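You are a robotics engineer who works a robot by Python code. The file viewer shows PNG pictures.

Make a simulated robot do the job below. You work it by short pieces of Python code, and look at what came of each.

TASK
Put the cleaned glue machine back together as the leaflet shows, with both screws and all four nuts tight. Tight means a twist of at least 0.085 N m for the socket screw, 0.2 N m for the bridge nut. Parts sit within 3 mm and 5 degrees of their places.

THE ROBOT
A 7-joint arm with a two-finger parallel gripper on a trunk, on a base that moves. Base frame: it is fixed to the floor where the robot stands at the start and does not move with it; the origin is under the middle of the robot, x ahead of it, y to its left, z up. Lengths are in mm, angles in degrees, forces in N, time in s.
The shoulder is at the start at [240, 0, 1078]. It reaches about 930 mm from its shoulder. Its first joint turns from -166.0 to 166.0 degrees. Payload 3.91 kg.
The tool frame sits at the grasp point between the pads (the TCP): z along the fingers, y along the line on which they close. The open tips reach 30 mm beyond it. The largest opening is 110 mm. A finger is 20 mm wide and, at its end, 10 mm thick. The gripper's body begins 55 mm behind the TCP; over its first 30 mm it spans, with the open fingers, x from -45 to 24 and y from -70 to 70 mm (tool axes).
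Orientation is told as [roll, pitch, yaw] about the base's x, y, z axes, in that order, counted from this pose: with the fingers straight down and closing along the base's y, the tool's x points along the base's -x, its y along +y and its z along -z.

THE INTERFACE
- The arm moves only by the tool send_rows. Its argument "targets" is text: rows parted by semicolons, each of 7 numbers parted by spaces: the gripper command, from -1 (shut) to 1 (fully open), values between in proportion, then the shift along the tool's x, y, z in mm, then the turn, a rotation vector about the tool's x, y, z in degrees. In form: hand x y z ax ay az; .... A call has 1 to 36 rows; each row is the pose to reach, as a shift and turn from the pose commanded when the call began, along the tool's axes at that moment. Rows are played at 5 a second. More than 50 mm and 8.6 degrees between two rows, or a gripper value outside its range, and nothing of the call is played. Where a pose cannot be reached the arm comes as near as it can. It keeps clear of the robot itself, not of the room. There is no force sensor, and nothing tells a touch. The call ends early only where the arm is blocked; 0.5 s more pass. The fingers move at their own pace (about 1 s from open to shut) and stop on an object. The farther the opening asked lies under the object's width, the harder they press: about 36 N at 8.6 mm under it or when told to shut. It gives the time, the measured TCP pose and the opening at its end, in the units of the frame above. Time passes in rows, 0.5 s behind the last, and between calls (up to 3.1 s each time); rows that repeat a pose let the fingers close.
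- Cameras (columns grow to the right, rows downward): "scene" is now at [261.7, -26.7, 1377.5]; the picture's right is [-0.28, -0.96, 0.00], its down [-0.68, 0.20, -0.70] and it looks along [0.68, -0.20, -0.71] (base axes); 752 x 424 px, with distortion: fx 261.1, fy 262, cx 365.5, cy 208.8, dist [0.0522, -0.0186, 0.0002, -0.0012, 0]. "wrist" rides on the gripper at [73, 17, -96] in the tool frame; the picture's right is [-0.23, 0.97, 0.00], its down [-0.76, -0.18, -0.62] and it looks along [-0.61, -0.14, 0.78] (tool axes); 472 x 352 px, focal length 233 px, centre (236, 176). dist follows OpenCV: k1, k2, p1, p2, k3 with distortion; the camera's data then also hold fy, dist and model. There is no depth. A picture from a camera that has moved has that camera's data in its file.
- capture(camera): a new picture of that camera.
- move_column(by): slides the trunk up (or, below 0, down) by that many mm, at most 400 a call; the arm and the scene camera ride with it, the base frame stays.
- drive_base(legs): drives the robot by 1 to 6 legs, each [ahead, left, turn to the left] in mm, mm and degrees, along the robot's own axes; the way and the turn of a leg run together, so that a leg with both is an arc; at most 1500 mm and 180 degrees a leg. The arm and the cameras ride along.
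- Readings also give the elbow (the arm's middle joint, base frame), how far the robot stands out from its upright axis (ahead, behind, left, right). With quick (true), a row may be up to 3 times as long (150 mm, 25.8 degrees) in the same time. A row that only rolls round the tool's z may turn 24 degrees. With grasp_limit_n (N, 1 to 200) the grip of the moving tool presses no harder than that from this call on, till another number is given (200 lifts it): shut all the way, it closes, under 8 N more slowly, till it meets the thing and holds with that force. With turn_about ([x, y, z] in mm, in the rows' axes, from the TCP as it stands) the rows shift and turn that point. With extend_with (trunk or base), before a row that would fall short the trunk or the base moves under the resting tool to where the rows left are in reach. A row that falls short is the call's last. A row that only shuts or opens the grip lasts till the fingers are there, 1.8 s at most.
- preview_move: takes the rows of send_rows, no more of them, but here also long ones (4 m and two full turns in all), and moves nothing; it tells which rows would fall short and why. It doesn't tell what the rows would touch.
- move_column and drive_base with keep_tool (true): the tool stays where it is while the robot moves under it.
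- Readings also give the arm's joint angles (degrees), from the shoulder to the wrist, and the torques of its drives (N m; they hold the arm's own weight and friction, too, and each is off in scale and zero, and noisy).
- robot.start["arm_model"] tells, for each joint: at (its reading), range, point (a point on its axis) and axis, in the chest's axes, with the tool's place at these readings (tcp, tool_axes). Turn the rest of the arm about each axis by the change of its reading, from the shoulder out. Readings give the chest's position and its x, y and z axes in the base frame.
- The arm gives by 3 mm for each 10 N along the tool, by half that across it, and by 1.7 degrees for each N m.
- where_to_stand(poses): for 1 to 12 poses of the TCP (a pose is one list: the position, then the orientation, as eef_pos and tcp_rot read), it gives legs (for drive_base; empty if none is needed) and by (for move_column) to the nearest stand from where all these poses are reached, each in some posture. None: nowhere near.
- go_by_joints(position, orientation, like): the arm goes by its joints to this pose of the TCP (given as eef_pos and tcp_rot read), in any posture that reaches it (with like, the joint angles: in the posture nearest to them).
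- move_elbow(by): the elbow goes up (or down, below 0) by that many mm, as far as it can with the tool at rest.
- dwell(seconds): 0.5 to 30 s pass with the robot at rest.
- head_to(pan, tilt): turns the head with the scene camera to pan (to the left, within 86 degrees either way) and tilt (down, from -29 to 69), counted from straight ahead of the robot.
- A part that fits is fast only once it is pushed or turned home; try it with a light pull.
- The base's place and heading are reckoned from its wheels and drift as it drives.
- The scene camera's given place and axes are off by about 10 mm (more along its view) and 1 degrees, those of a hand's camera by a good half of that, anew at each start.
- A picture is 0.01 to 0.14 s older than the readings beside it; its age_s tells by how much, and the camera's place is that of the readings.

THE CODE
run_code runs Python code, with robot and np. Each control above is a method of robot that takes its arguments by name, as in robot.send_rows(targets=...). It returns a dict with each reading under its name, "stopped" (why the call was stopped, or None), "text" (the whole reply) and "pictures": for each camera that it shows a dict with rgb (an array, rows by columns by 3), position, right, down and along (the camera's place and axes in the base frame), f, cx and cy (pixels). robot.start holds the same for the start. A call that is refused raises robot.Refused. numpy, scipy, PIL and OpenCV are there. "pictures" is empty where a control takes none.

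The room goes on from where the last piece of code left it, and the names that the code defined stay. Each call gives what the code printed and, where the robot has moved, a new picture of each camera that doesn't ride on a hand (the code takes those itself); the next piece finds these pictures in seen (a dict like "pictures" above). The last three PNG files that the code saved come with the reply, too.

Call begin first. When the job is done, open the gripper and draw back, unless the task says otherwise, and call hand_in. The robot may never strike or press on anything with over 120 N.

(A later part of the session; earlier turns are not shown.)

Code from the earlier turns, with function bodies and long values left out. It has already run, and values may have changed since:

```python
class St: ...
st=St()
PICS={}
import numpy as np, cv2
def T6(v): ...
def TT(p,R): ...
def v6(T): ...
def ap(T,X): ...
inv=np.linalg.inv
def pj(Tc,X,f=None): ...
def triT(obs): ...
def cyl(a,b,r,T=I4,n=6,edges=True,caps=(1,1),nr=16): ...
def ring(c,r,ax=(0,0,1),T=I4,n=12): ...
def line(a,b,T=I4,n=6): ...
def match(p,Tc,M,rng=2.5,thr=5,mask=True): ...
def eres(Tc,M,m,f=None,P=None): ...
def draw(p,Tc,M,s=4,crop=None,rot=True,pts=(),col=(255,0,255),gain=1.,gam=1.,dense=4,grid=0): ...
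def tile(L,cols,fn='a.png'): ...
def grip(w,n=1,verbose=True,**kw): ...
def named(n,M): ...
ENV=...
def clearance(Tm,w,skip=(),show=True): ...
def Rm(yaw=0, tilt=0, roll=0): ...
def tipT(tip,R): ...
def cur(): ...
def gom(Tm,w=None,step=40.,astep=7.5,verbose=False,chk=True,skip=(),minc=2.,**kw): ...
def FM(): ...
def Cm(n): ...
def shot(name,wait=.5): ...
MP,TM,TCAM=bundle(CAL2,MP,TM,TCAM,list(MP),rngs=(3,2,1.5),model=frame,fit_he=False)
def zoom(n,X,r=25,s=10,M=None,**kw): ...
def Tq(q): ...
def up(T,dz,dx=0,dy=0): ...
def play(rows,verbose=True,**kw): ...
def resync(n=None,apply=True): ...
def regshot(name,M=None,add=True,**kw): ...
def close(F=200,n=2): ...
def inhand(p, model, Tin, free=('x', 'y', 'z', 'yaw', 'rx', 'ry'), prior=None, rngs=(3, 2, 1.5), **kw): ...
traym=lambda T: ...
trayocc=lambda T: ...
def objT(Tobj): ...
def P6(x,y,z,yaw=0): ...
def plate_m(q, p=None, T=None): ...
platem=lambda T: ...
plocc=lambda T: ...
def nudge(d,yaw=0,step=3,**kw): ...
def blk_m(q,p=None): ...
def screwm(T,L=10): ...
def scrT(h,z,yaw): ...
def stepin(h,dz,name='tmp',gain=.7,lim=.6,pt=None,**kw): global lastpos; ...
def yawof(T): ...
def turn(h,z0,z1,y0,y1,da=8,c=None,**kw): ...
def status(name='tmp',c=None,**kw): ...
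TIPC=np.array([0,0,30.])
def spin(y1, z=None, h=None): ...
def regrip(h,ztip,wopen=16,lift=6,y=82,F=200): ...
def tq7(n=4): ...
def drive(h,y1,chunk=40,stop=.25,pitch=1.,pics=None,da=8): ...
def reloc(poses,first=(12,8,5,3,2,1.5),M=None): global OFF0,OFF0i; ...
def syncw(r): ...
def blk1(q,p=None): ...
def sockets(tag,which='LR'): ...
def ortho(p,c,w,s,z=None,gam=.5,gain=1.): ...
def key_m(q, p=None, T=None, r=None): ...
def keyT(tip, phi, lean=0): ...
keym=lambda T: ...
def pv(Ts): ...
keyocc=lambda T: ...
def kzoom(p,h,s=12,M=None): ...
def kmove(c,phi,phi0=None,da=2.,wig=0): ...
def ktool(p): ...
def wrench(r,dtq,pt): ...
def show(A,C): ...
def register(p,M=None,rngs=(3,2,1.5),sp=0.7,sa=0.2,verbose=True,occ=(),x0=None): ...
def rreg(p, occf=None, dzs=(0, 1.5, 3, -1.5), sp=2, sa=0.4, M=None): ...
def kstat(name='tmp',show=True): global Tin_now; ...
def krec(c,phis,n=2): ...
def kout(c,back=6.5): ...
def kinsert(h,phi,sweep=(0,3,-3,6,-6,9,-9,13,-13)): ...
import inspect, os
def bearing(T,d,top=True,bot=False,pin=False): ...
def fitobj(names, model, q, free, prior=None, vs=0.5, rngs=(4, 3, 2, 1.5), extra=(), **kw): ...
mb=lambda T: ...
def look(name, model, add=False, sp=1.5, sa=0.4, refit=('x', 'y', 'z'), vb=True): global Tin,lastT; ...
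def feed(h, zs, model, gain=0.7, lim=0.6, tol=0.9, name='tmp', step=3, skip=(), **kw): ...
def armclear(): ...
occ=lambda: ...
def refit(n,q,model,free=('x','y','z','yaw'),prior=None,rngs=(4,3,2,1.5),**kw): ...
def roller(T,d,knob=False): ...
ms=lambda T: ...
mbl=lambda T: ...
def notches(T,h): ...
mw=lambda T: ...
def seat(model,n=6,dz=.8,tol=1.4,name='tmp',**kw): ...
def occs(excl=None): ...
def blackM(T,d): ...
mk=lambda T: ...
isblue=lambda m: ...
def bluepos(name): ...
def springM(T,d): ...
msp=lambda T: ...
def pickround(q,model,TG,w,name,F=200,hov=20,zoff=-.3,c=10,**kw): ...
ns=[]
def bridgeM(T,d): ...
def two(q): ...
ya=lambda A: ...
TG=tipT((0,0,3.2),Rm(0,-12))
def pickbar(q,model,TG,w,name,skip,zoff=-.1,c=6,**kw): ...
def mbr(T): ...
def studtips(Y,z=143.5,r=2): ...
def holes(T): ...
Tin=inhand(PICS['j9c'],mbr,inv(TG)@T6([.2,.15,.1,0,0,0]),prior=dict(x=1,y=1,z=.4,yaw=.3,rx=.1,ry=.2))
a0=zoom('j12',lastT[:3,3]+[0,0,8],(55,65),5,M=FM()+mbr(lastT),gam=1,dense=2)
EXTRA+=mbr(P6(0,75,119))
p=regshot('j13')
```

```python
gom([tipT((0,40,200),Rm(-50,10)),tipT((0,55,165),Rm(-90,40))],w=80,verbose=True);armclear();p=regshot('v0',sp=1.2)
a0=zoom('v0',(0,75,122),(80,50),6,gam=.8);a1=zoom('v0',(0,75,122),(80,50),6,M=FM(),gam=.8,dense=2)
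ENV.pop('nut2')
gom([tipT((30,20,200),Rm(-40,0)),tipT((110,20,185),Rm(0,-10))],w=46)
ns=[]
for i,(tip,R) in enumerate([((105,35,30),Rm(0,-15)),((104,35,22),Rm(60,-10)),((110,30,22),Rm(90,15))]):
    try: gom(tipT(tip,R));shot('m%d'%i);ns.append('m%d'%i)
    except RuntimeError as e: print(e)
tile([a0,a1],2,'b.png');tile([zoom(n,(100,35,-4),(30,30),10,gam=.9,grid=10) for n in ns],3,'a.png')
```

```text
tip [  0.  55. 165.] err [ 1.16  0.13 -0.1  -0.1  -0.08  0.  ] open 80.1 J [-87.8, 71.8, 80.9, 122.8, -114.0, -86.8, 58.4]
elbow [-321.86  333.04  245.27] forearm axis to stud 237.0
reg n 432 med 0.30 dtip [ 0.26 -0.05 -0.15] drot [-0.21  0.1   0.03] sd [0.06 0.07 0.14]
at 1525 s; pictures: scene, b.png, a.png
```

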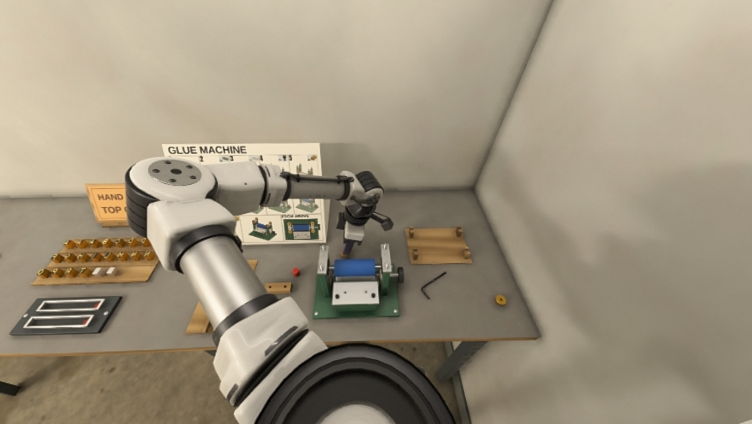

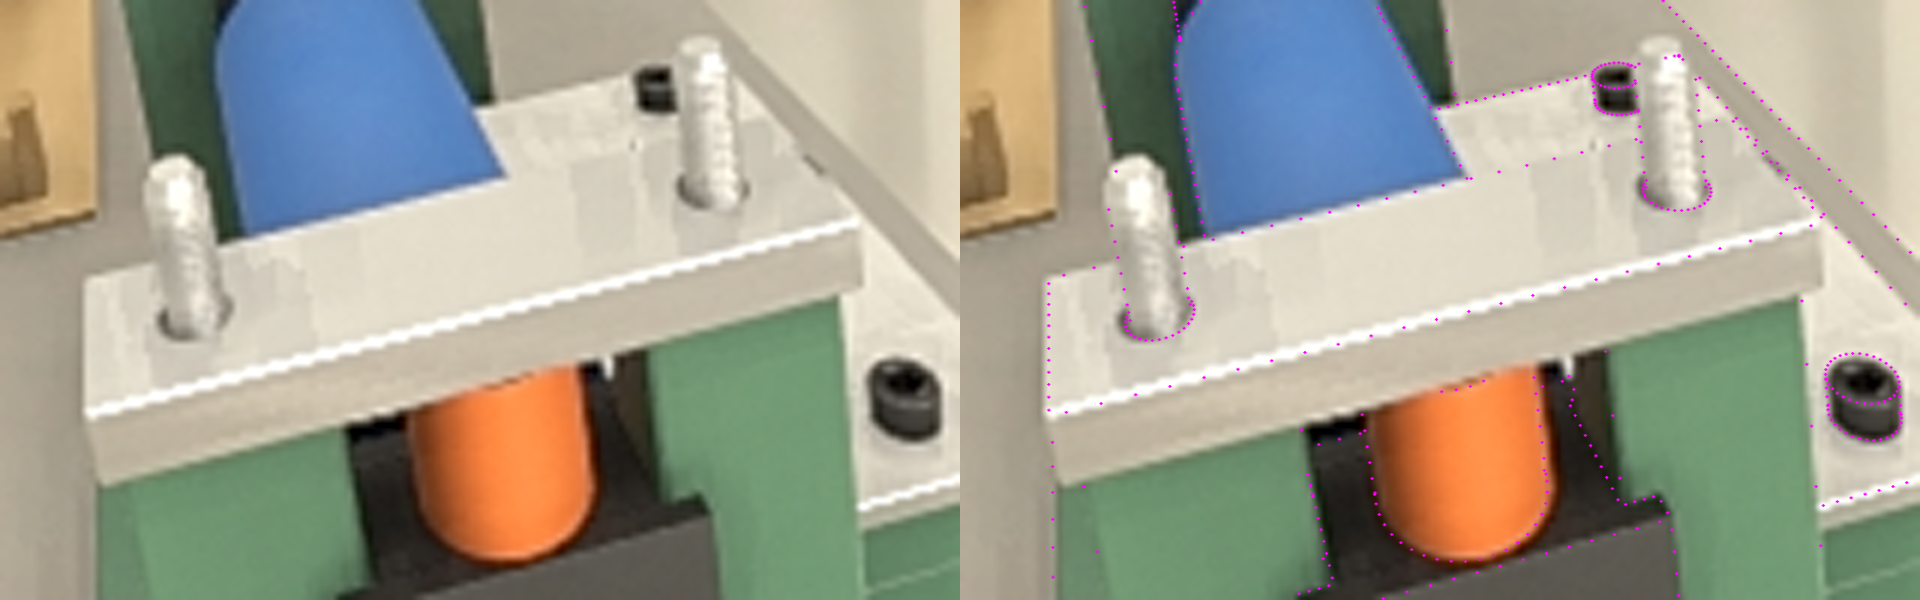

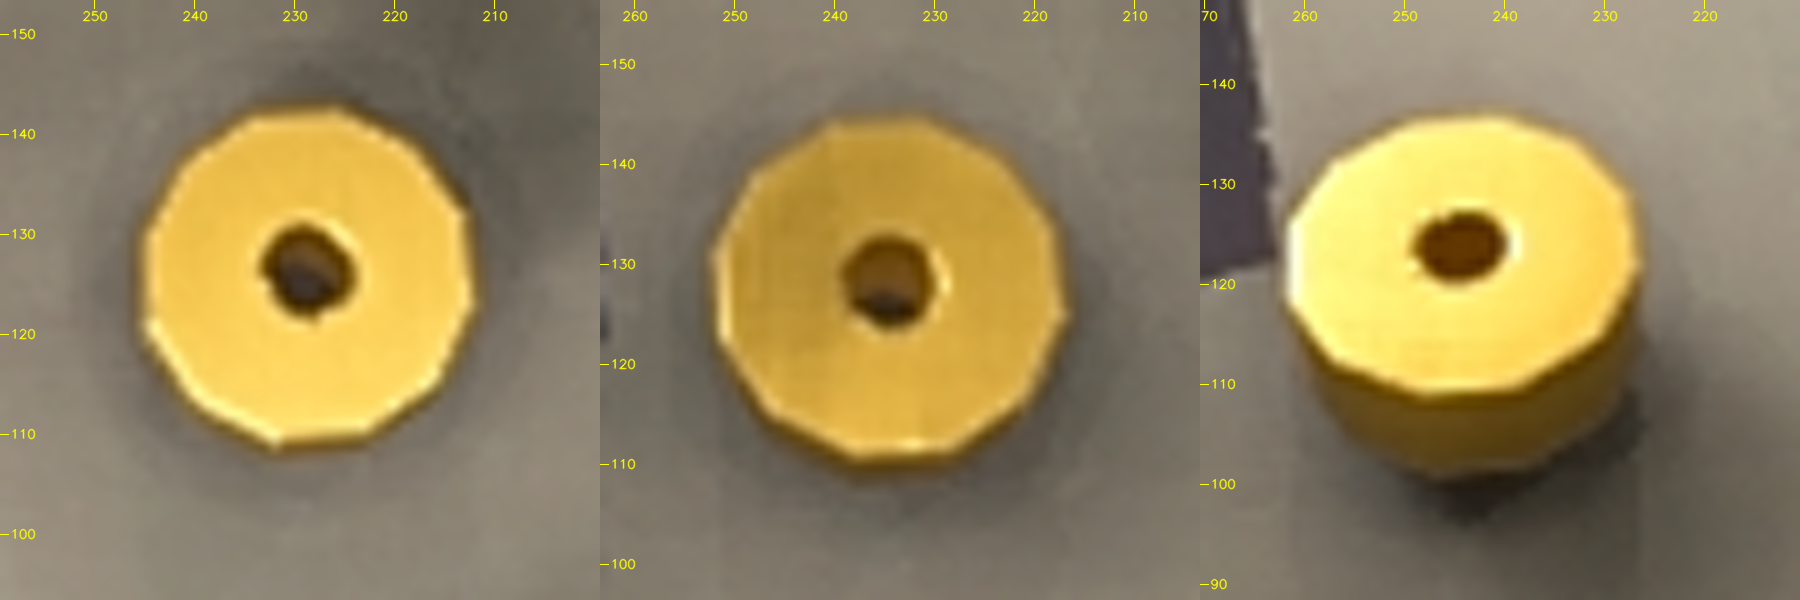

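```python
try:
    gom(tipT((125,42,22),Rm(90,48)),w=70,verbose=True);shot('m3');ns.append('m3')
except RuntimeError as e: print(e)
L=[zoom(ns[-1],(100,35,-2),(32,30),10,gam=.6,grid=10)]
L.append(draw(PICS['cell01'],Cm('cell01'),None,8,(385,45,465,120),gam=.8))
L.append(draw(PICS['cell12'],Cm('cell12'),None,4,(100,20,260,170),gam=1))
L.append(draw(PICS['cell02'],Cm('cell02'),None,5,(190,10,320,135),gam=1))
tile(L,2,'a.png')
```

```text
tip [125.  42.  22.] err [ 1.31 -1.33  0.65 -0.1  -0.07 -0.13] open 70.0 J [-21.0, 102.0, 127.8, 100.9, -80.8, -96.8, -163.4]
at 1527 s; pictures: scene, a.png
```

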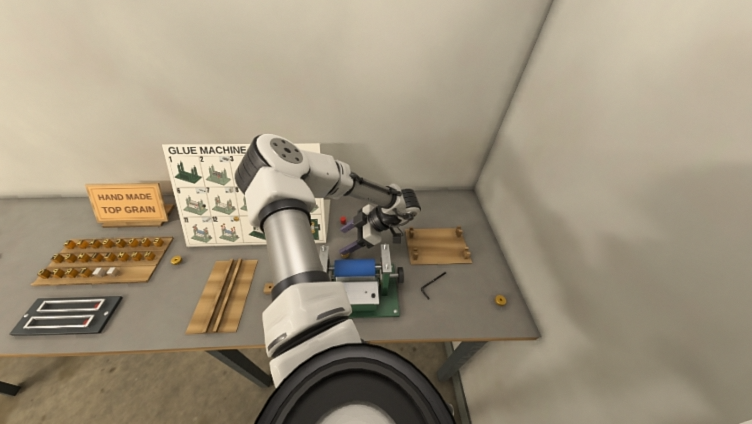

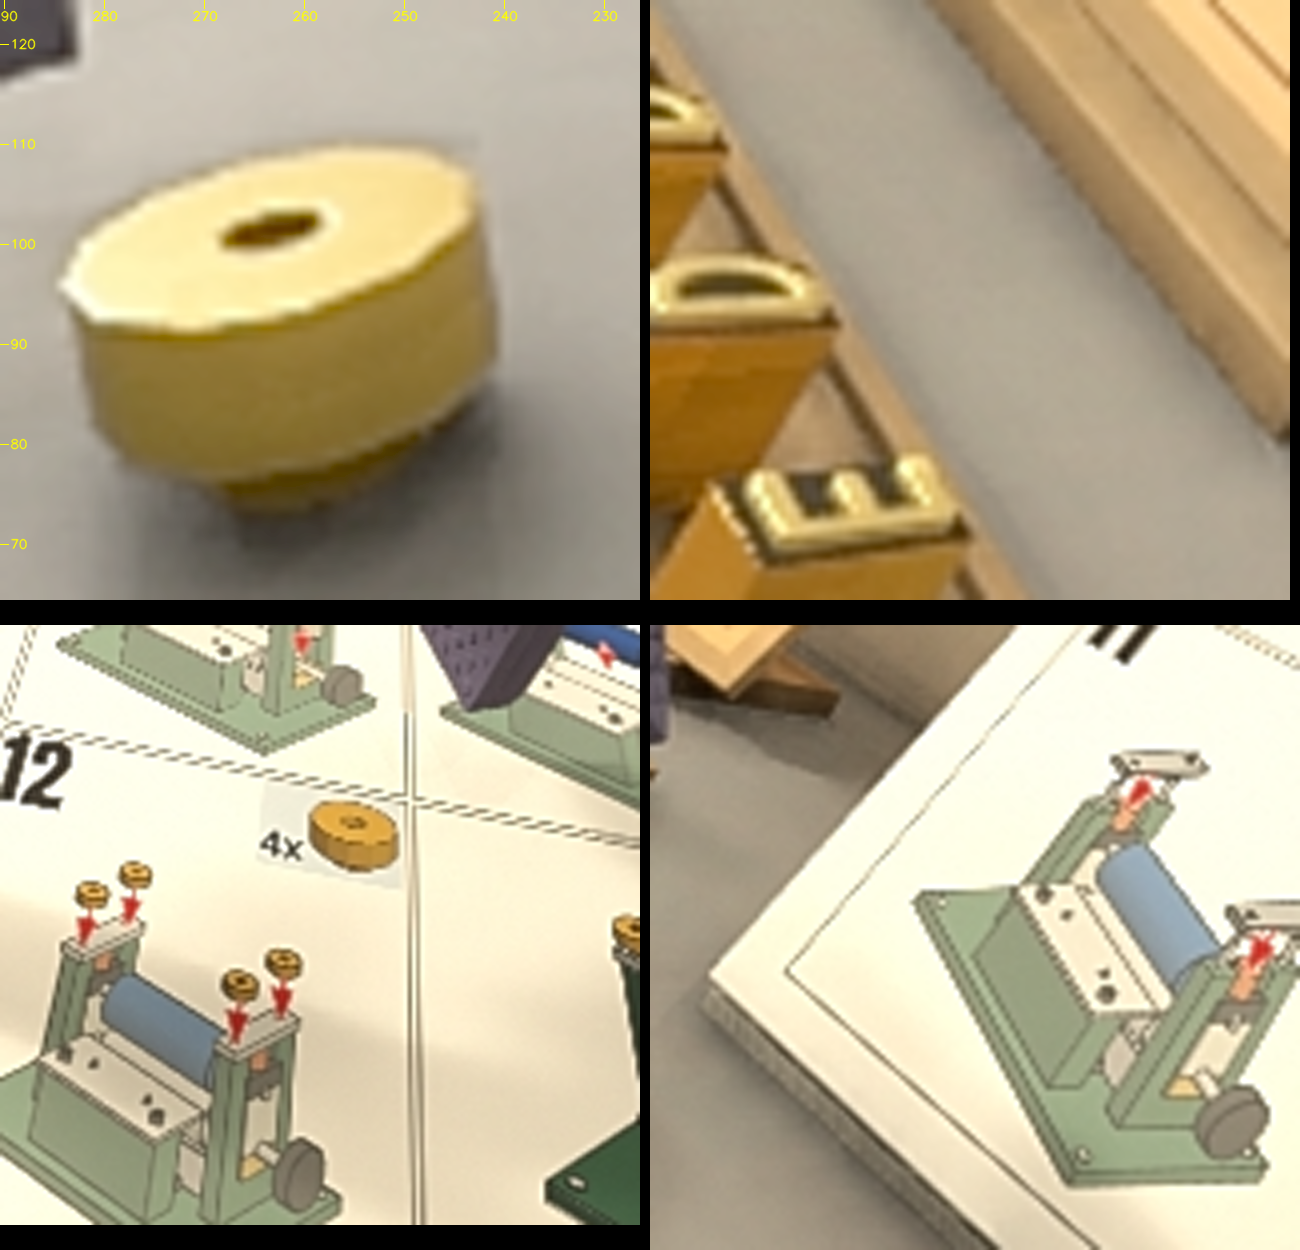

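```python
def nutM(T,d):
    A,H,hc=d['A'],d['H'],d['hc'];Rv=A/np.cos(np.pi/12);t=np.radians(np.arange(13)*30+15);V=np.stack([Rv*np.cos(t),Rv*np.sin(t)],1);M=[]
    for i in range(12):
        M+=[line((*V[i],H),(*V[i+1],H),T,3),line((*V[i],hc),(*V[i+1],hc),T,2)]
    M+=[cyl((0,0,hc),(0,0,H),A-.05,T,edges=False),ring((0,0,H),d['rb'],(0,0,1),T,12),cyl((0,0,0),(0,0,hc),d['rc'],T,n=1,caps=(1,0),nr=14)]
    return M
X,_=triT([(Cm('m0'),228.7,126),(Cm('m1'),234.3,128),(Cm('m2'),244.3,123.6),(Cm('m3'),263.2,101.5)]);print(X,_)
def nutyaw(n,q,d,Tc=None,p=None):
    # brute-force the flats' direction
    p=p or PICS[n];Tc=Cm(p) if Tc is None else Tc;best=[]
    for y in np.arange(-15,15,1.5):
        M=nutM(Tq(dict(q,yaw=q['yaw']+y)),d);m=match(p,Tc,M,1.5)
        r=eres(Tc,M,m);best.append((np.sum(np.exp(-.5*(r/m['w']/.3)**2)*m['w']),q['yaw']+y))
    return max(best)[1]
q=dict(x=X[0],y=X[1],z=-10,yaw=0,A=12.7,H=X[2]+10,hc=5,rb=3.2,rc=7)
q,mod=fitobj(ns,lambda q:nutM(Tq(q),q),q,['x','y','z','A','H','hc','rb','rc'],prior=dict(z=.3),rngs=(4,3,2))
q['yaw']=nutyaw('m1',dict(q,x=q['x']+q['x1'],y=q['y']+q['y1'],z=q['z']+q['z1']),q);print(q['yaw'])
q,mod=fitobj(ns,lambda q:nutM(Tq(q),q),q,['x','y','z','yaw','A','H','hc','rb','rc'],prior=dict(z=.3),rngs=(2,1.5,1.2))
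tile([zoom(n,(100,35,-2),(28,26),9,M=mod(q,PICS[n]),gam=.7,dense=2) for n in ns],4,'a.png') if False else tile([zoom(n,(100,35,0),(26,24),9,M=mod(q,PICS[n]),gam=.7,dense=2) for n in ns],4,'a.png')
```

```text
[98.83 33.91  2.67] [0.46, 0.18, 0.52, 0.35]
n 245 med 0.19 x=98.89(0.26) y=33.92(0.32) z=-9.89(0.29) A=12.28(0.04) H=12.24(0.45) hc=3.18(0.47) rb=3.23(0.04) rc=6.24(0.89) x0=0.76(0.26) y0=0.04(0.35) z0=-0.40(0.42) x1=0.13(0.27) y1=0.41(0.30) z1=0.07(0.41) x2=-0.42(0.26) y2=-0.17(0.35) z2=0.06(0.36) x3=-0.46(0.26) y3=-0.27(0.42) z3=0.58(0.35)
-7.5
n 241 med 0.13 x=98.94(0.26) y=33.87(0.32) z=-9.80(0.29) yaw=-8.01(0.80) A=12.26(0.04) H=11.88(0.47) hc=2.82(0.49) rb=3.23(0.04) rc=7.04(0.90) x0=0.81(0.26) y0=0.01(0.35) z0=-0.70(0.42) x1=0.15(0.27) y1=0.53(0.30) z1=0.02(0.41) x2=-0.46(0.26) y2=-0.10(0.35) z2=0.29(0.36) x3=-0.50(0.26) y3=-0.44(0.42) z3=0.94(0.35)
at 1527 s; pictures: a.png
```

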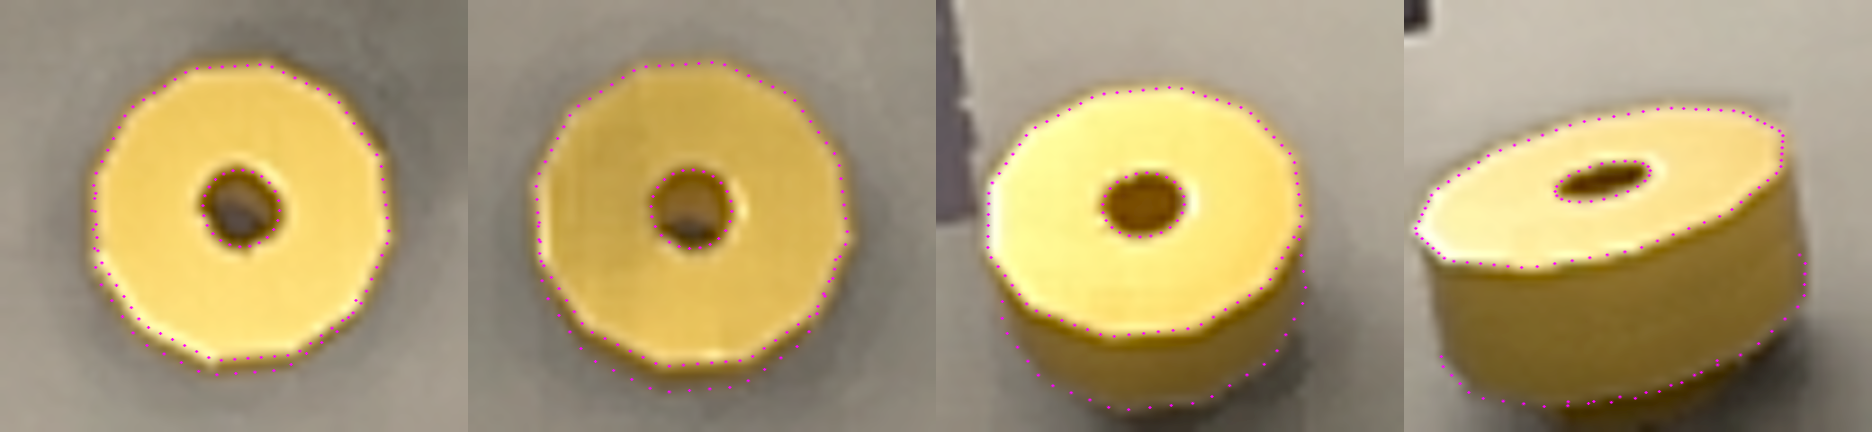

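```python
DN=dict(A=12.3,H=12.8,hc=3.8,rb=3.22,rc=6.8);mn=lambda T:nutM(T,DN)
q=dict(x=98.9,y=33.9,z=-10,yaw=82);TG=tipT((0,0,3.0),Rm(0));clearance(Tq(q)@TG,40)
def picknut(q,TG,name,w=40):
    Tb=Tq(q);gom(up(Tb@TG,20),w=w);shot(name+'a');q=refit(name+'a',q,mn,free='xyz',rngs=(5,4,3,2));q['yaw']=nutyaw(name+'a',q,DN)
    q=refit(name+'a',q,mn,rngs=(2,1.5),prior=dict(z=.4,yaw=3))
    Tb=P6(q['x'],q['y'],q['z'],q['yaw']);gom(up(Tb@TG,5),step=6);gom(up(Tb@TG,1),step=3,minc=1);shot(name+'b');q2=refit(name+'b',q,mn,rngs=(3,2,1.5),prior=dict(z=.4,yaw=2))
    assert max(abs(q2['x']-q['x']),abs(q2['y']-q['y']))<3
    Tb=Tq(q2);gom(Tb@TG,step=2,minc=1);shot(name+'b');q2=refit(name+'b',q2,mn,rngs=(3,2,1.5),prior=dict(z=.4,yaw=2))
    a0=zoom(name+'b',Tb[:3,3]+[0,0,9],(45,40),7,M=mn(Tq(q2)),dense=2,gam=.8)
    T0=cur();close(200);gom(up(cur(),6),step=3,minc=.5);gom(up(cur(),40),step=15);p=shot(name+'c')
    Ti=inv(T0)@Tq(q2);Ti=TT(Ti[:3,3]*[1,0,1],inv(TG)[:3,:3])
    Ti=inhand(p,mn,Ti,free='xyz',prior=dict(x=1,y=.3,z=.3));print('in hand',v6(TG@Ti),st.last['opening'])
    u,v=pj(TCAM,ap(Ti,[0,0,9]));return Ti,[a0,draw(p,TCAM,mn(Ti),7,(u-45,v-40,u+45,v+40),dense=2,gam=.8)]
gom([tipT((115,35,40),Rm(86,20)),up(Tq(q)@TG,35)],w=40)
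Tin,L=picknut(q,TG,'m4');tile(L,2,'a.png')
```

```text
clear [(3.0, 'fL', 'table'), (3.0, 'fR', 'table'), (4.9, 'body', 'bridgeL'), (14.4, 'cam', 'bridgeR')]
n 58 med 0.10 x=99.05(0.08) y=33.87(0.14) z=-9.70(0.26)
n 58 med 0.10 x=98.98(0.09) y=33.71(0.16) z=-9.37(0.31) yaw=81.93(1.41)
n 60 med 0.07 x=99.04(0.08) y=33.26(0.16) z=-9.01(0.28) yaw=82.02(1.15)
n 59 med 0.07 x=99.08(0.08) y=32.82(0.16) z=-8.65(0.28) yaw=81.89(1.16)
closed 23.4 err [ 0.43 -0.08 -1.15 -0.12 -0.1  -0.08]
n 47 med 0.10 x=0.19(0.14) y=0.10(0.07) z=-0.14(0.25)
in hand [-0.24  0.1   0.22  0.    0.    0.  ] 23.4
at 1537 s; pictures: scene, a.png
```

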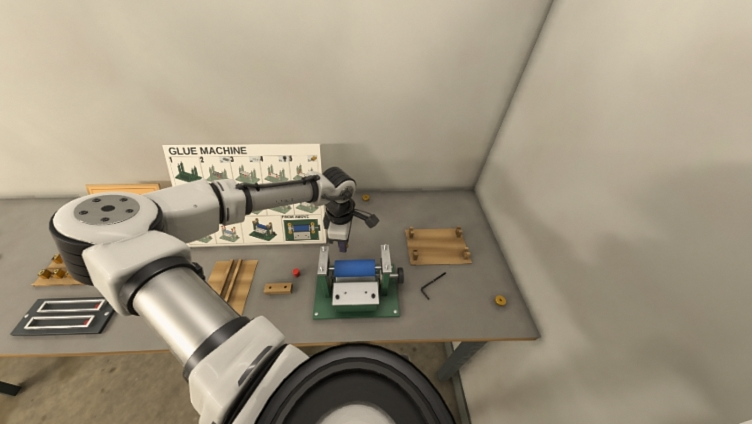

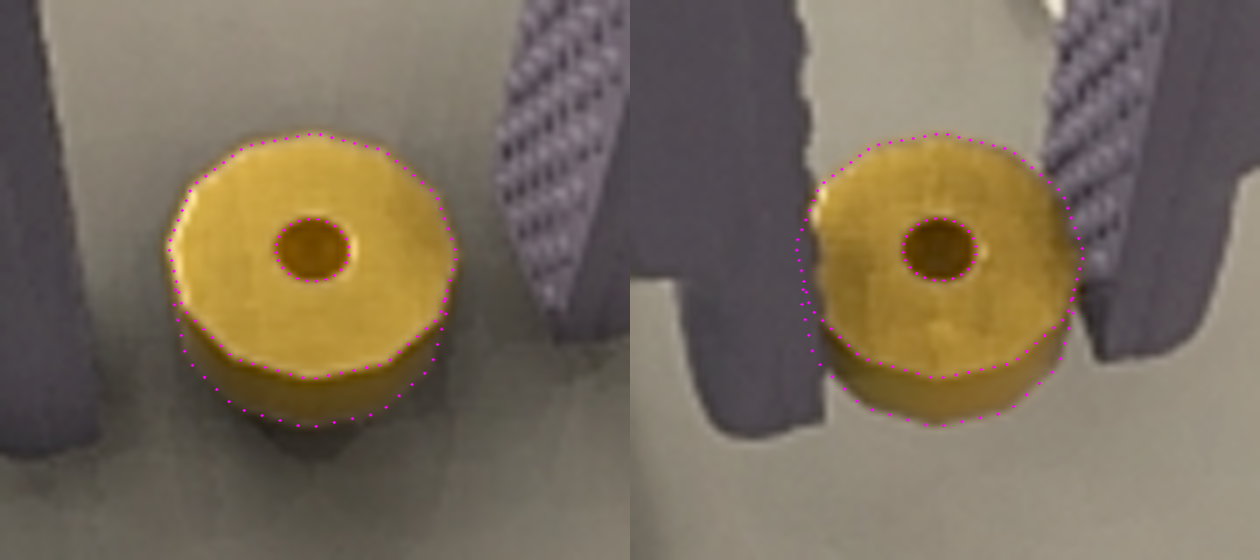

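```python
DN['A']=12.42
Ti=inhand(PICS['m4c'],mn,Tin,free='xyz',prior=dict(x=1,y=.3,z=2));print(v6(TG@Ti))
Tin=inv(TG)@T6([.25,.05,-.6,0,0,0]);Tin=inhand(PICS['m4c'],mn,Tin,free='xy',prior=dict(x=1,y=.3));print(v6(TG@Tin))
H=(27,-75)
gom(up(cur(),140),step=25);gom(objT(P6(*H,175,82)),verbose=True);armclear()
gom(objT(P6(*H,152,82)),step=8);p=look('m5',mn,refit=('x','y'))
p=feed(H,[148,146.5],mn,name='m6',gain=.7,tol=1.6,lim=1,refit=('x','y'))
tile([zoom('m6',(*H,148),(40,36),10,gam=.8),zoom('m6',(*H,148),(40,36),10,M=FM()+mn(lastT),gam=.8,dense=2)],2,'a.png')
```

```text
n 47 med 0.08 x=0.71(0.24) y=-0.19(0.09) z=-1.19(0.42)
[ 0.47 -0.1  -0.97  0.    0.    0.  ]
n 47 med 0.10 x=0.02(0.05) y=-0.09(0.06)
[ 0.27 -0.04 -0.6   0.    0.    0.  ]
 tip [ 26.92 -75.26 178.6 ] err [-0.4  -1.56 -0.98 -0.03 -0.22 -0.16] open 22.9 J [-50.8, 108.2, 88.0, 127.7, -105.7, -80.6, -153.2]
elbow [-121.25  254.22  463.39] forearm axis to stud 270.0
obj [ 27.53 -76.1  151.76   0.14   0.02  81.91] cmd [ 27. -75. 152.] slip [-0.14  0.01  0.    0.    0.    0.  ] tq [-0.65, 10.31, -8.86, -1.49, -0.1, 0.02]
obj [ 26.5  -74.71 148.48   0.07  -0.09  81.88] cmd [ 26.63 -74.23 148.24] slip [-0.11  0.02  0.    0.    0.    0.  ] tq [-0.47, 10.26, -9.05, -1.67, -0.11, 0.03]
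obj [ 27.64 -74.79 147.38   0.1   -0.05  81.87] cmd [ 26.98 -74.44 146.74] slip [-0.09  0.02  0.    0.    0.    0.  ] tq [-0.39, 10.09, -9.15, -1.54, -0.18, 0.05]
at 1543 s; pictures: scene, a.png
```

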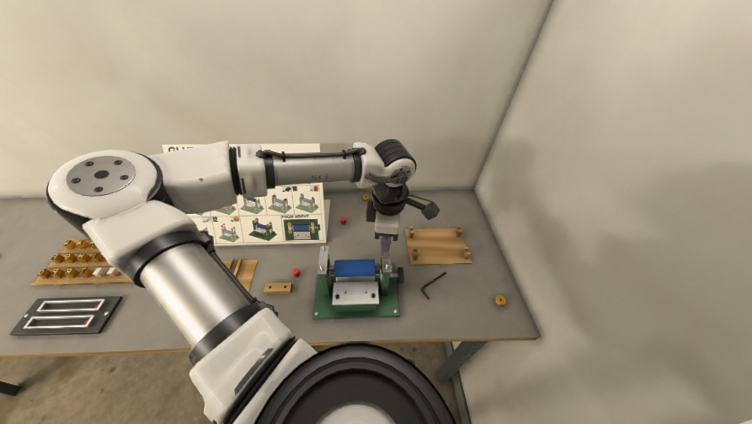

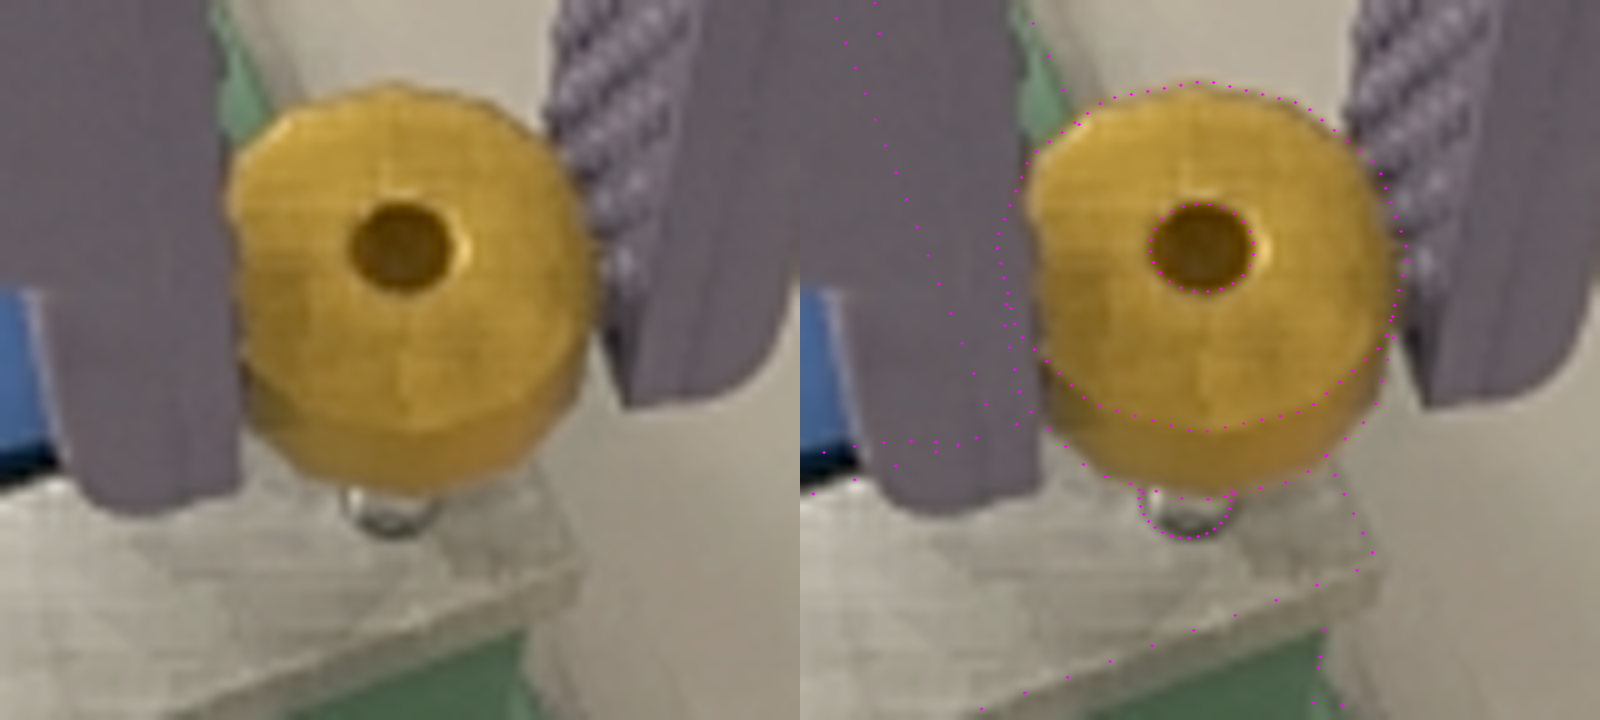

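```python
def sink(H,n=12,dz=1.,tol=1.5,name='m7',gain=.25):
    off=None
    for i in range(n):
        d=np.clip((np.array(H)-lastT[:2,3])*gain,-.3,.3);nudge([d[0],d[1],-dz],step=1,minc=.3);p=look(name,mn,refit=('x','y'))
        if lastT[2,3]-(cur()@Tin)[2,3]>tol: break
    return p
p=sink(H,n=9)
tile([zoom('m7',(*H,145),(40,36),10,gam=.8),zoom('m7',(*H,145),(40,36),10,M=FM()+mn(lastT),gam=.8,dense=2)],2,'a.png')
```

```text
obj [ 27.53 -74.86 146.18   0.12  -0.11  81.85] cmd [ 26.82 -74.49 145.74] slip [-0.12  0.02  0.    0.    0.    0.  ] tq [-0.26, 10.32, -9.25, -1.59, -0.12, 0.06]
obj [ 26.48 -74.83 145.2    0.09  -0.11  81.86] cmd [ 26.69 -74.53 144.74] slip [-0.12  0.05  0.    0.    0.    0.  ] tq [-0.44, 10.19, -8.99, -1.68, -0.06, 0.0]
obj [ 26.63 -74.88 143.94   0.11  -0.09  81.87] cmd [ 26.82 -74.57 143.74] slip [-0.12  0.02  0.    0.    0.    0.  ] tq [-0.71, 10.39, -8.87, -1.57, -0.15, -0.03]
obj [ 26.75 -74.96 142.92   0.12  -0.08  81.87] cmd [ 26.91 -74.6  142.74] slip [-0.14  0.04  0.    0.    0.    0.  ] tq [-0.34, 10.56, -9.08, -1.09, -0.22, 0.01]
obj [ 26.87 -74.87 142.75   0.14  -0.03  81.9 ] cmd [ 26.97 -74.61 141.74] slip [-0.13  0.01  0.    0.    0.    0.  ] tq [-0.56, 10.02, -9.21, -1.62, -0.17, -0.09]
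obj [ 27.83 -75.04 141.48   0.15  -0.08  81.91] cmd [ 27.   -74.64 140.74] slip [-0.13  0.04  0.    0.    0.    0.  ] tq [-0.36, 10.0, -8.99, -1.54, -0.08, 0.05]
obj [ 26.75 -75.09 140.08   0.15  -0.04  81.86] cmd [ 26.8  -74.63 139.74] slip [-0.14  0.02  0.    0.    0.    0.  ] tq [-0.18, 10.24, -9.19, -1.37, -0.13, 0.04]
obj [ 26.83 -75.03 138.85   0.17  -0.01  81.89] cmd [ 26.86 -74.61 138.74] slip [-0.13  0.04  0.    0.    0.    0.  ] tq [-0.43, 10.29, -9.14, -1.49, -0.15, 0.03]
obj [ 26.67 -75.09 139.09   0.13  -0.1   81.86] cmd [ 26.9  -74.6  137.74] slip [-0.11  0.04  0.    0.    0.    0.  ] tq [-0.42, 10.34, -9.06, -1.2, -0.06, 0.02]
at 1553 s; pictures: scene, a.png
```

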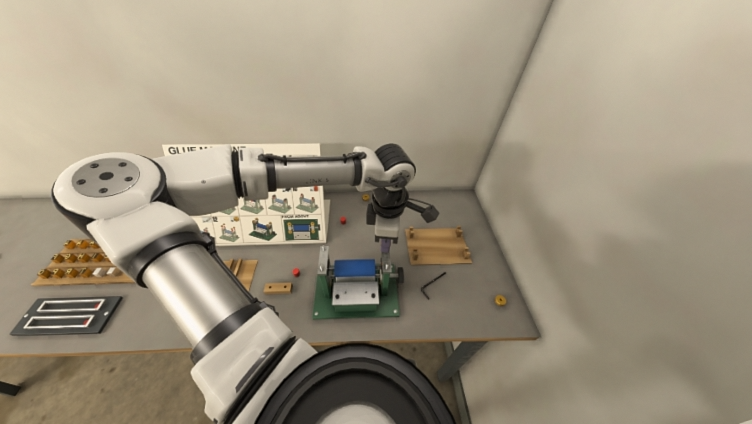

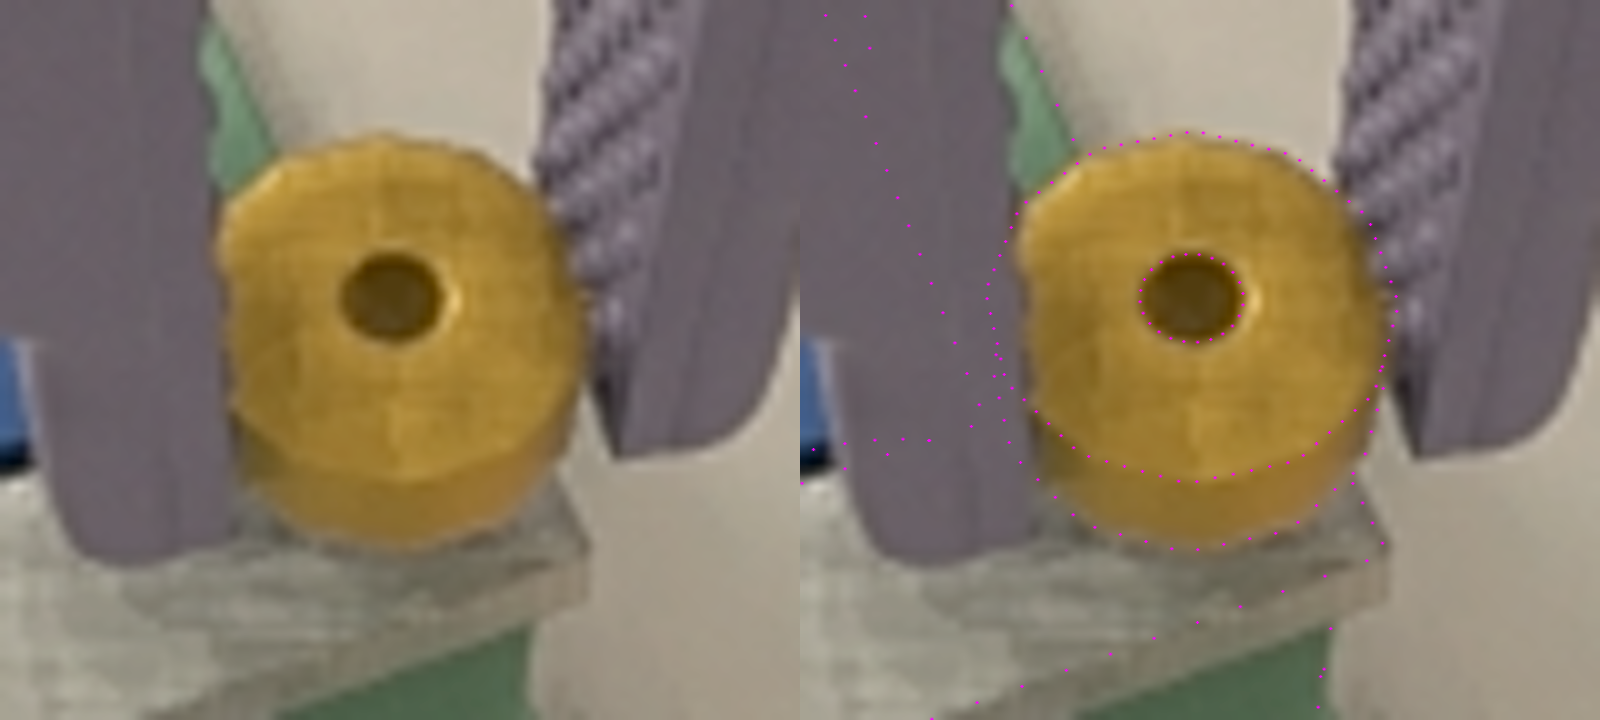

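```python
p=sink(H,n=10,tol=1.9,gain=.1)
tile([zoom('m7',(*H,142),(40,36),10,gam=.8),zoom('m7',(*H,142),(40,36),10,M=FM()+mn(lastT),gam=.8,dense=2)],2,'a.png')
```

```text
obj [ 27.21 -74.97 137.32   0.18  -0.04  81.89] cmd [ 26.93 -74.59 136.74] slip [-0.14  0.03  0.    0.    0.    0.  ] tq [-0.42, 9.93, -9.21, -1.53, -0.11, 0.06]
obj [ 27.17 -75.13 136.45   0.15  -0.08  81.87] cmd [ 26.91 -74.6  135.74] slip [-0.16  0.02  0.    0.    0.    0.  ] tq [-0.4, 10.25, -8.87, -1.23, -0.12, 0.03]
obj [ 27.17 -75.04 135.19   0.16  -0.09  81.87] cmd [ 26.89 -74.58 134.74] slip [-0.1   0.04  0.    0.    0.    0.  ] tq [-0.52, 10.59, -9.04, -1.72, -0.11, 0.02]
obj [ 27.23 -74.98 133.9    0.16  -0.04  81.92] cmd [ 26.88 -74.58 133.74] slip [-0.13  0.04  0.    0.    0.    0.  ] tq [-0.55, 10.47, -9.32, -1.47, -0.1, -0.02]
obj [ 27.23 -75.36 132.83   0.12  -0.1   81.87] cmd [ 26.85 -74.58 132.74] slip [-0.37  0.12  0.    0.    0.    0.  ] tq [-0.35, 10.29, -9.12, -1.25, -0.33, -0.16]
obj [ 27.26 -75.38 132.84   0.11  -0.08  81.84] cmd [ 26.83 -74.55 131.74] slip [-0.38  0.11  0.    0.    0.    0.  ] tq [-0.73, 9.66, -8.07, -0.73, -0.13, 0.08]
obj [ 27.27 -75.31 132.69   0.15  -0.03  81.84] cmd [ 26.81 -74.51 130.74] slip [-0.36  0.12  0.    0.    0.    0.  ] tq [-0.26, 9.8, -7.9, -0.87, -0.14, 0.07]
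at 1560 s; pictures: scene, a.png
```

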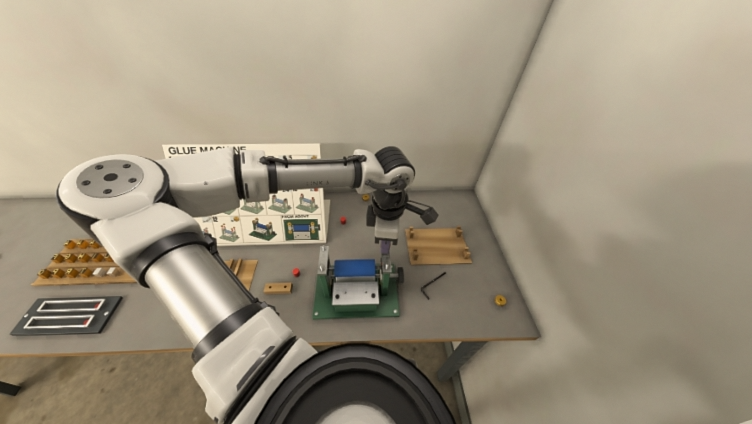

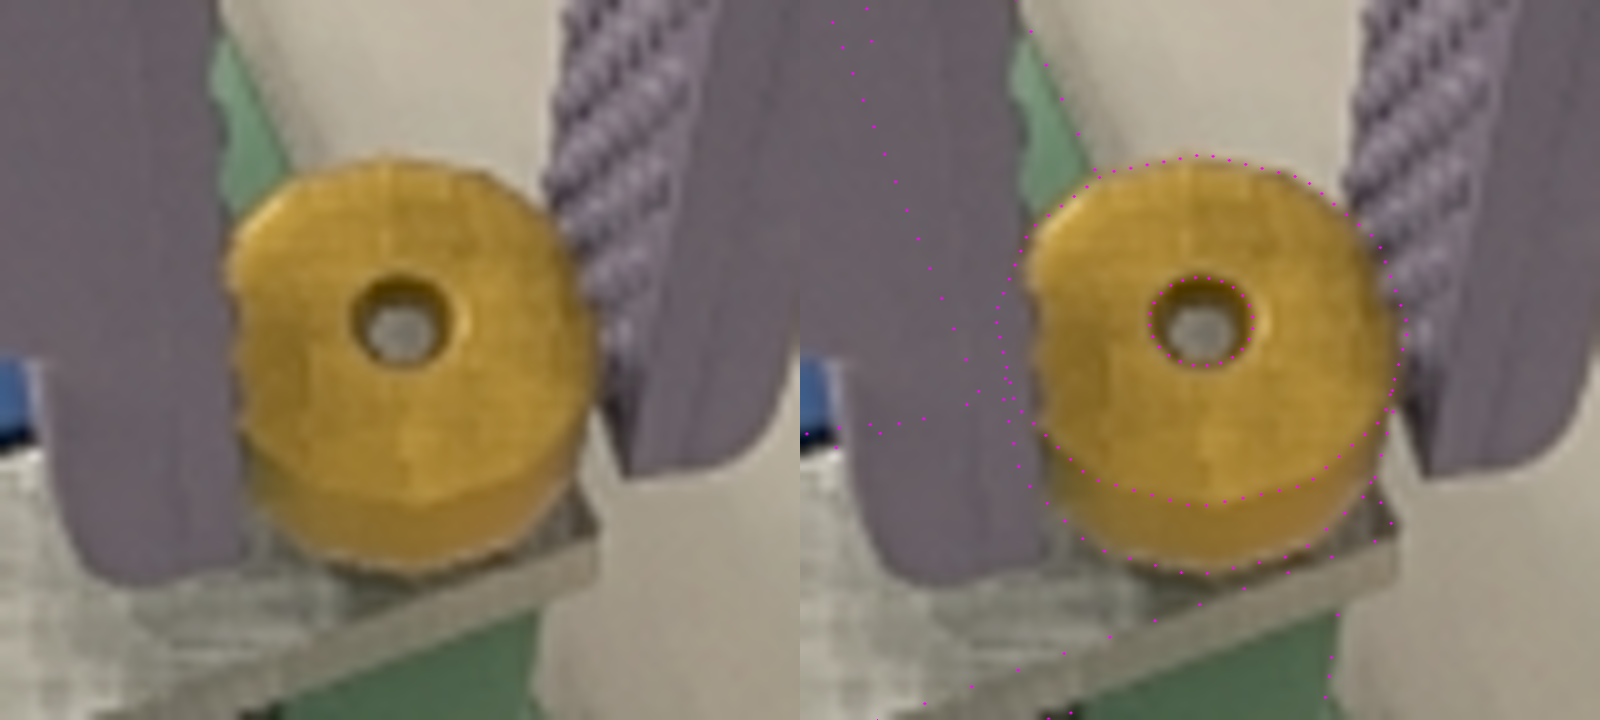

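```python
h=(cur()@Tin)[:2,3].copy();z=131.3;y=82.
turn(h,z,z,y,y)
for k in range(5):
    turn(h,z,z-1/6,y,y-60);z-=1/6;y-=60;p=look('m8',mn,refit=('x','y'),vb=False)
    print(y,'obj',v6(lastT)[:3],'cmdz %.2f'%z,'slip',v6(inv(Tin)@p['Ti'])[:2],'tq',st.last['joint torques'],'J7',st.last['joint angles'][6],st.last['opening'])
    if st.last['joint torques'][6]>.25: break
st.yaw=y
tile([zoom('m8',(*H,142),(40,36),10,gam=.8),zoom('m8',(*H,142),(40,36),10,M=FM()+mn(lastT),gam=.8,dense=2)],2,'a.png')
```

```text
22.0 obj [ 26.83 -74.98 132.16] cmdz 131.13 slip [-0.45  0.1 ] tq [-1.56, 9.54, -7.09, -0.1, -0.73, -0.97, 0.04] J7 -94.9 22.8
-38.0 obj [ 26.76 -74.37 133.07] cmdz 130.97 slip [-0.49  0.11] tq [-1.19, 10.83, -7.6, -0.84, 0.06, -0.71, 0.04] J7 -35.5 22.8
-98.0 obj [ 27.29 -74.82 131.72] cmdz 130.80 slip [-0.5  -0.04] tq [-1.21, 10.35, -7.5, -0.56, 0.17, -0.74, 0.03] J7 24.3 22.8
-158.0 obj [ 27.04 -75.07 131.27] cmdz 130.63 slip [-0.31  0.01] tq [-1.63, 10.64, -7.7, -0.13, 0.04, -0.99, 0.04] J7 84.2 22.8
-218.0 obj [ 27.08 -74.96 131.01] cmdz 130.47 slip [-0.23 -0.02] tq [-0.46, 10.69, -10.05, -0.44, -0.15, 0.0, 0.05] J7 144.2 22.8
at 1573 s; pictures: scene, a.png
```

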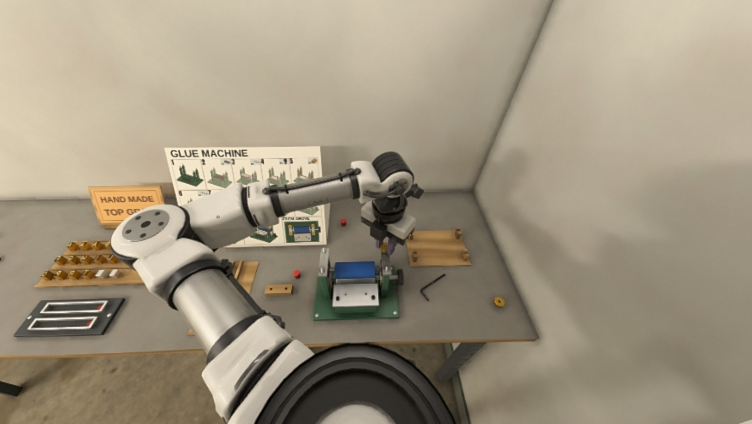

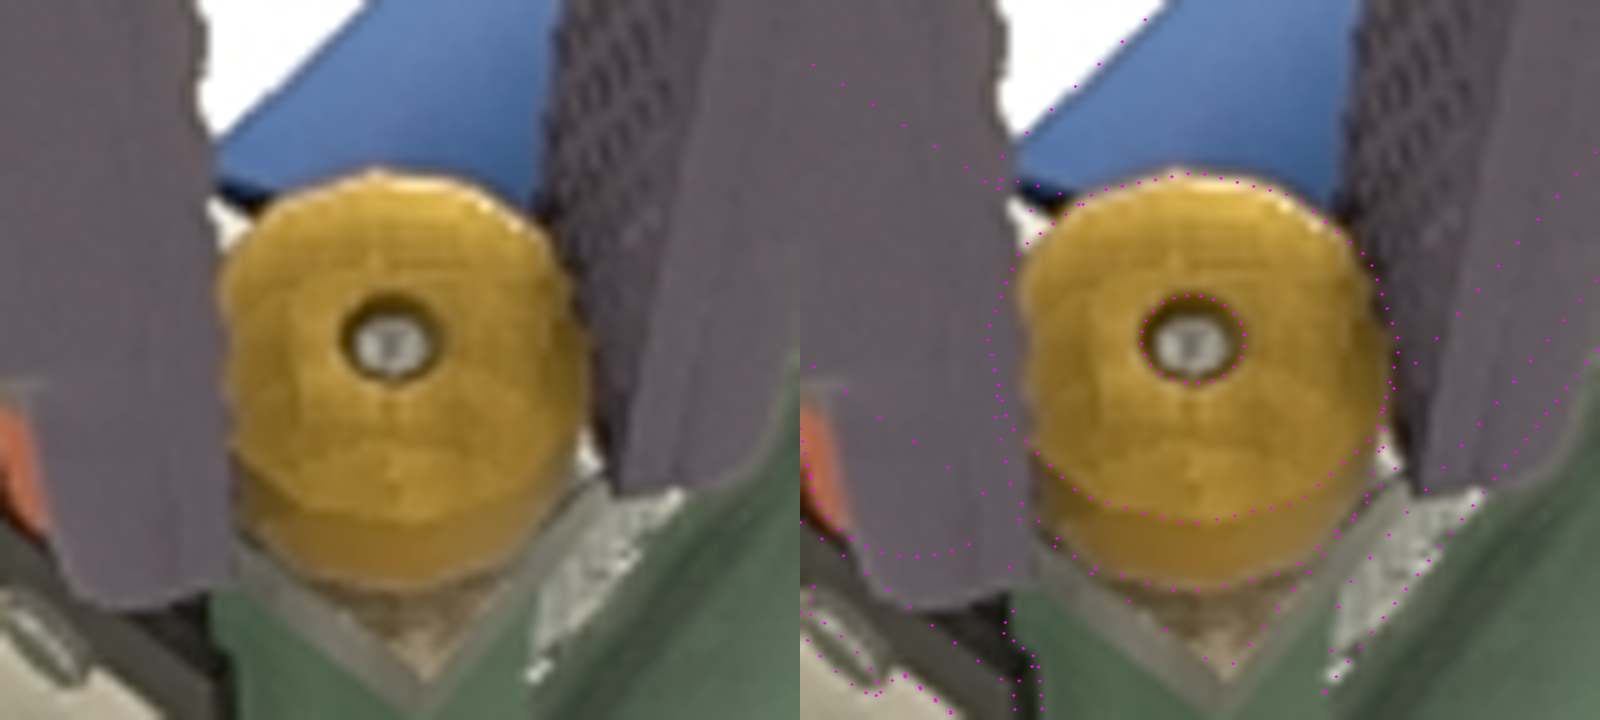

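```python
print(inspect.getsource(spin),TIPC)
for dz in(1,2,3,0):
    turn(h,z+dz,z+dz,y,y);p=look('m8',mn,refit=('x','y','z'),vb=False)
    print(dz,'obj',v6(lastT)[:3],'cmdz %.2f'%(z+dz),'slip',v6(inv(Tin)@p['Ti'])[:3],'tq',st.last['joint torques'])
```

```text
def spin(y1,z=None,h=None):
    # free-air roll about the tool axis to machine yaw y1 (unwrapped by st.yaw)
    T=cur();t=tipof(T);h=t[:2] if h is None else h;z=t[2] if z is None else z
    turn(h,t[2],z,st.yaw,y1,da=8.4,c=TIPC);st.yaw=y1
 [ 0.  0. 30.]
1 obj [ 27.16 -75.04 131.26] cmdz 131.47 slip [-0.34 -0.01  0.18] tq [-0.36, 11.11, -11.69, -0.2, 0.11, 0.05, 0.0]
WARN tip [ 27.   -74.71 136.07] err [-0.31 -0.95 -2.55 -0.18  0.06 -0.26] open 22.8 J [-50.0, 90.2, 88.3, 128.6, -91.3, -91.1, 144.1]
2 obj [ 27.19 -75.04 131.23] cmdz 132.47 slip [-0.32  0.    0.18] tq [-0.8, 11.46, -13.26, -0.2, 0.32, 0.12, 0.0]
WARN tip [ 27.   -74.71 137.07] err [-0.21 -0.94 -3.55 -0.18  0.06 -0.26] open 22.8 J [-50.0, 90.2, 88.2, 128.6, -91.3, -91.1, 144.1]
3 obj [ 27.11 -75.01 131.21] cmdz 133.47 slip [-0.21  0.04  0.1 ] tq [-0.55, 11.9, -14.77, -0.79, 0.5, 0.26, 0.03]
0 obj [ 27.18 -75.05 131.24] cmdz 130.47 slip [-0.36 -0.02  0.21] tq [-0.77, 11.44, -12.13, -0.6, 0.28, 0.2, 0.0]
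at 1576 s; pictures: scene
```

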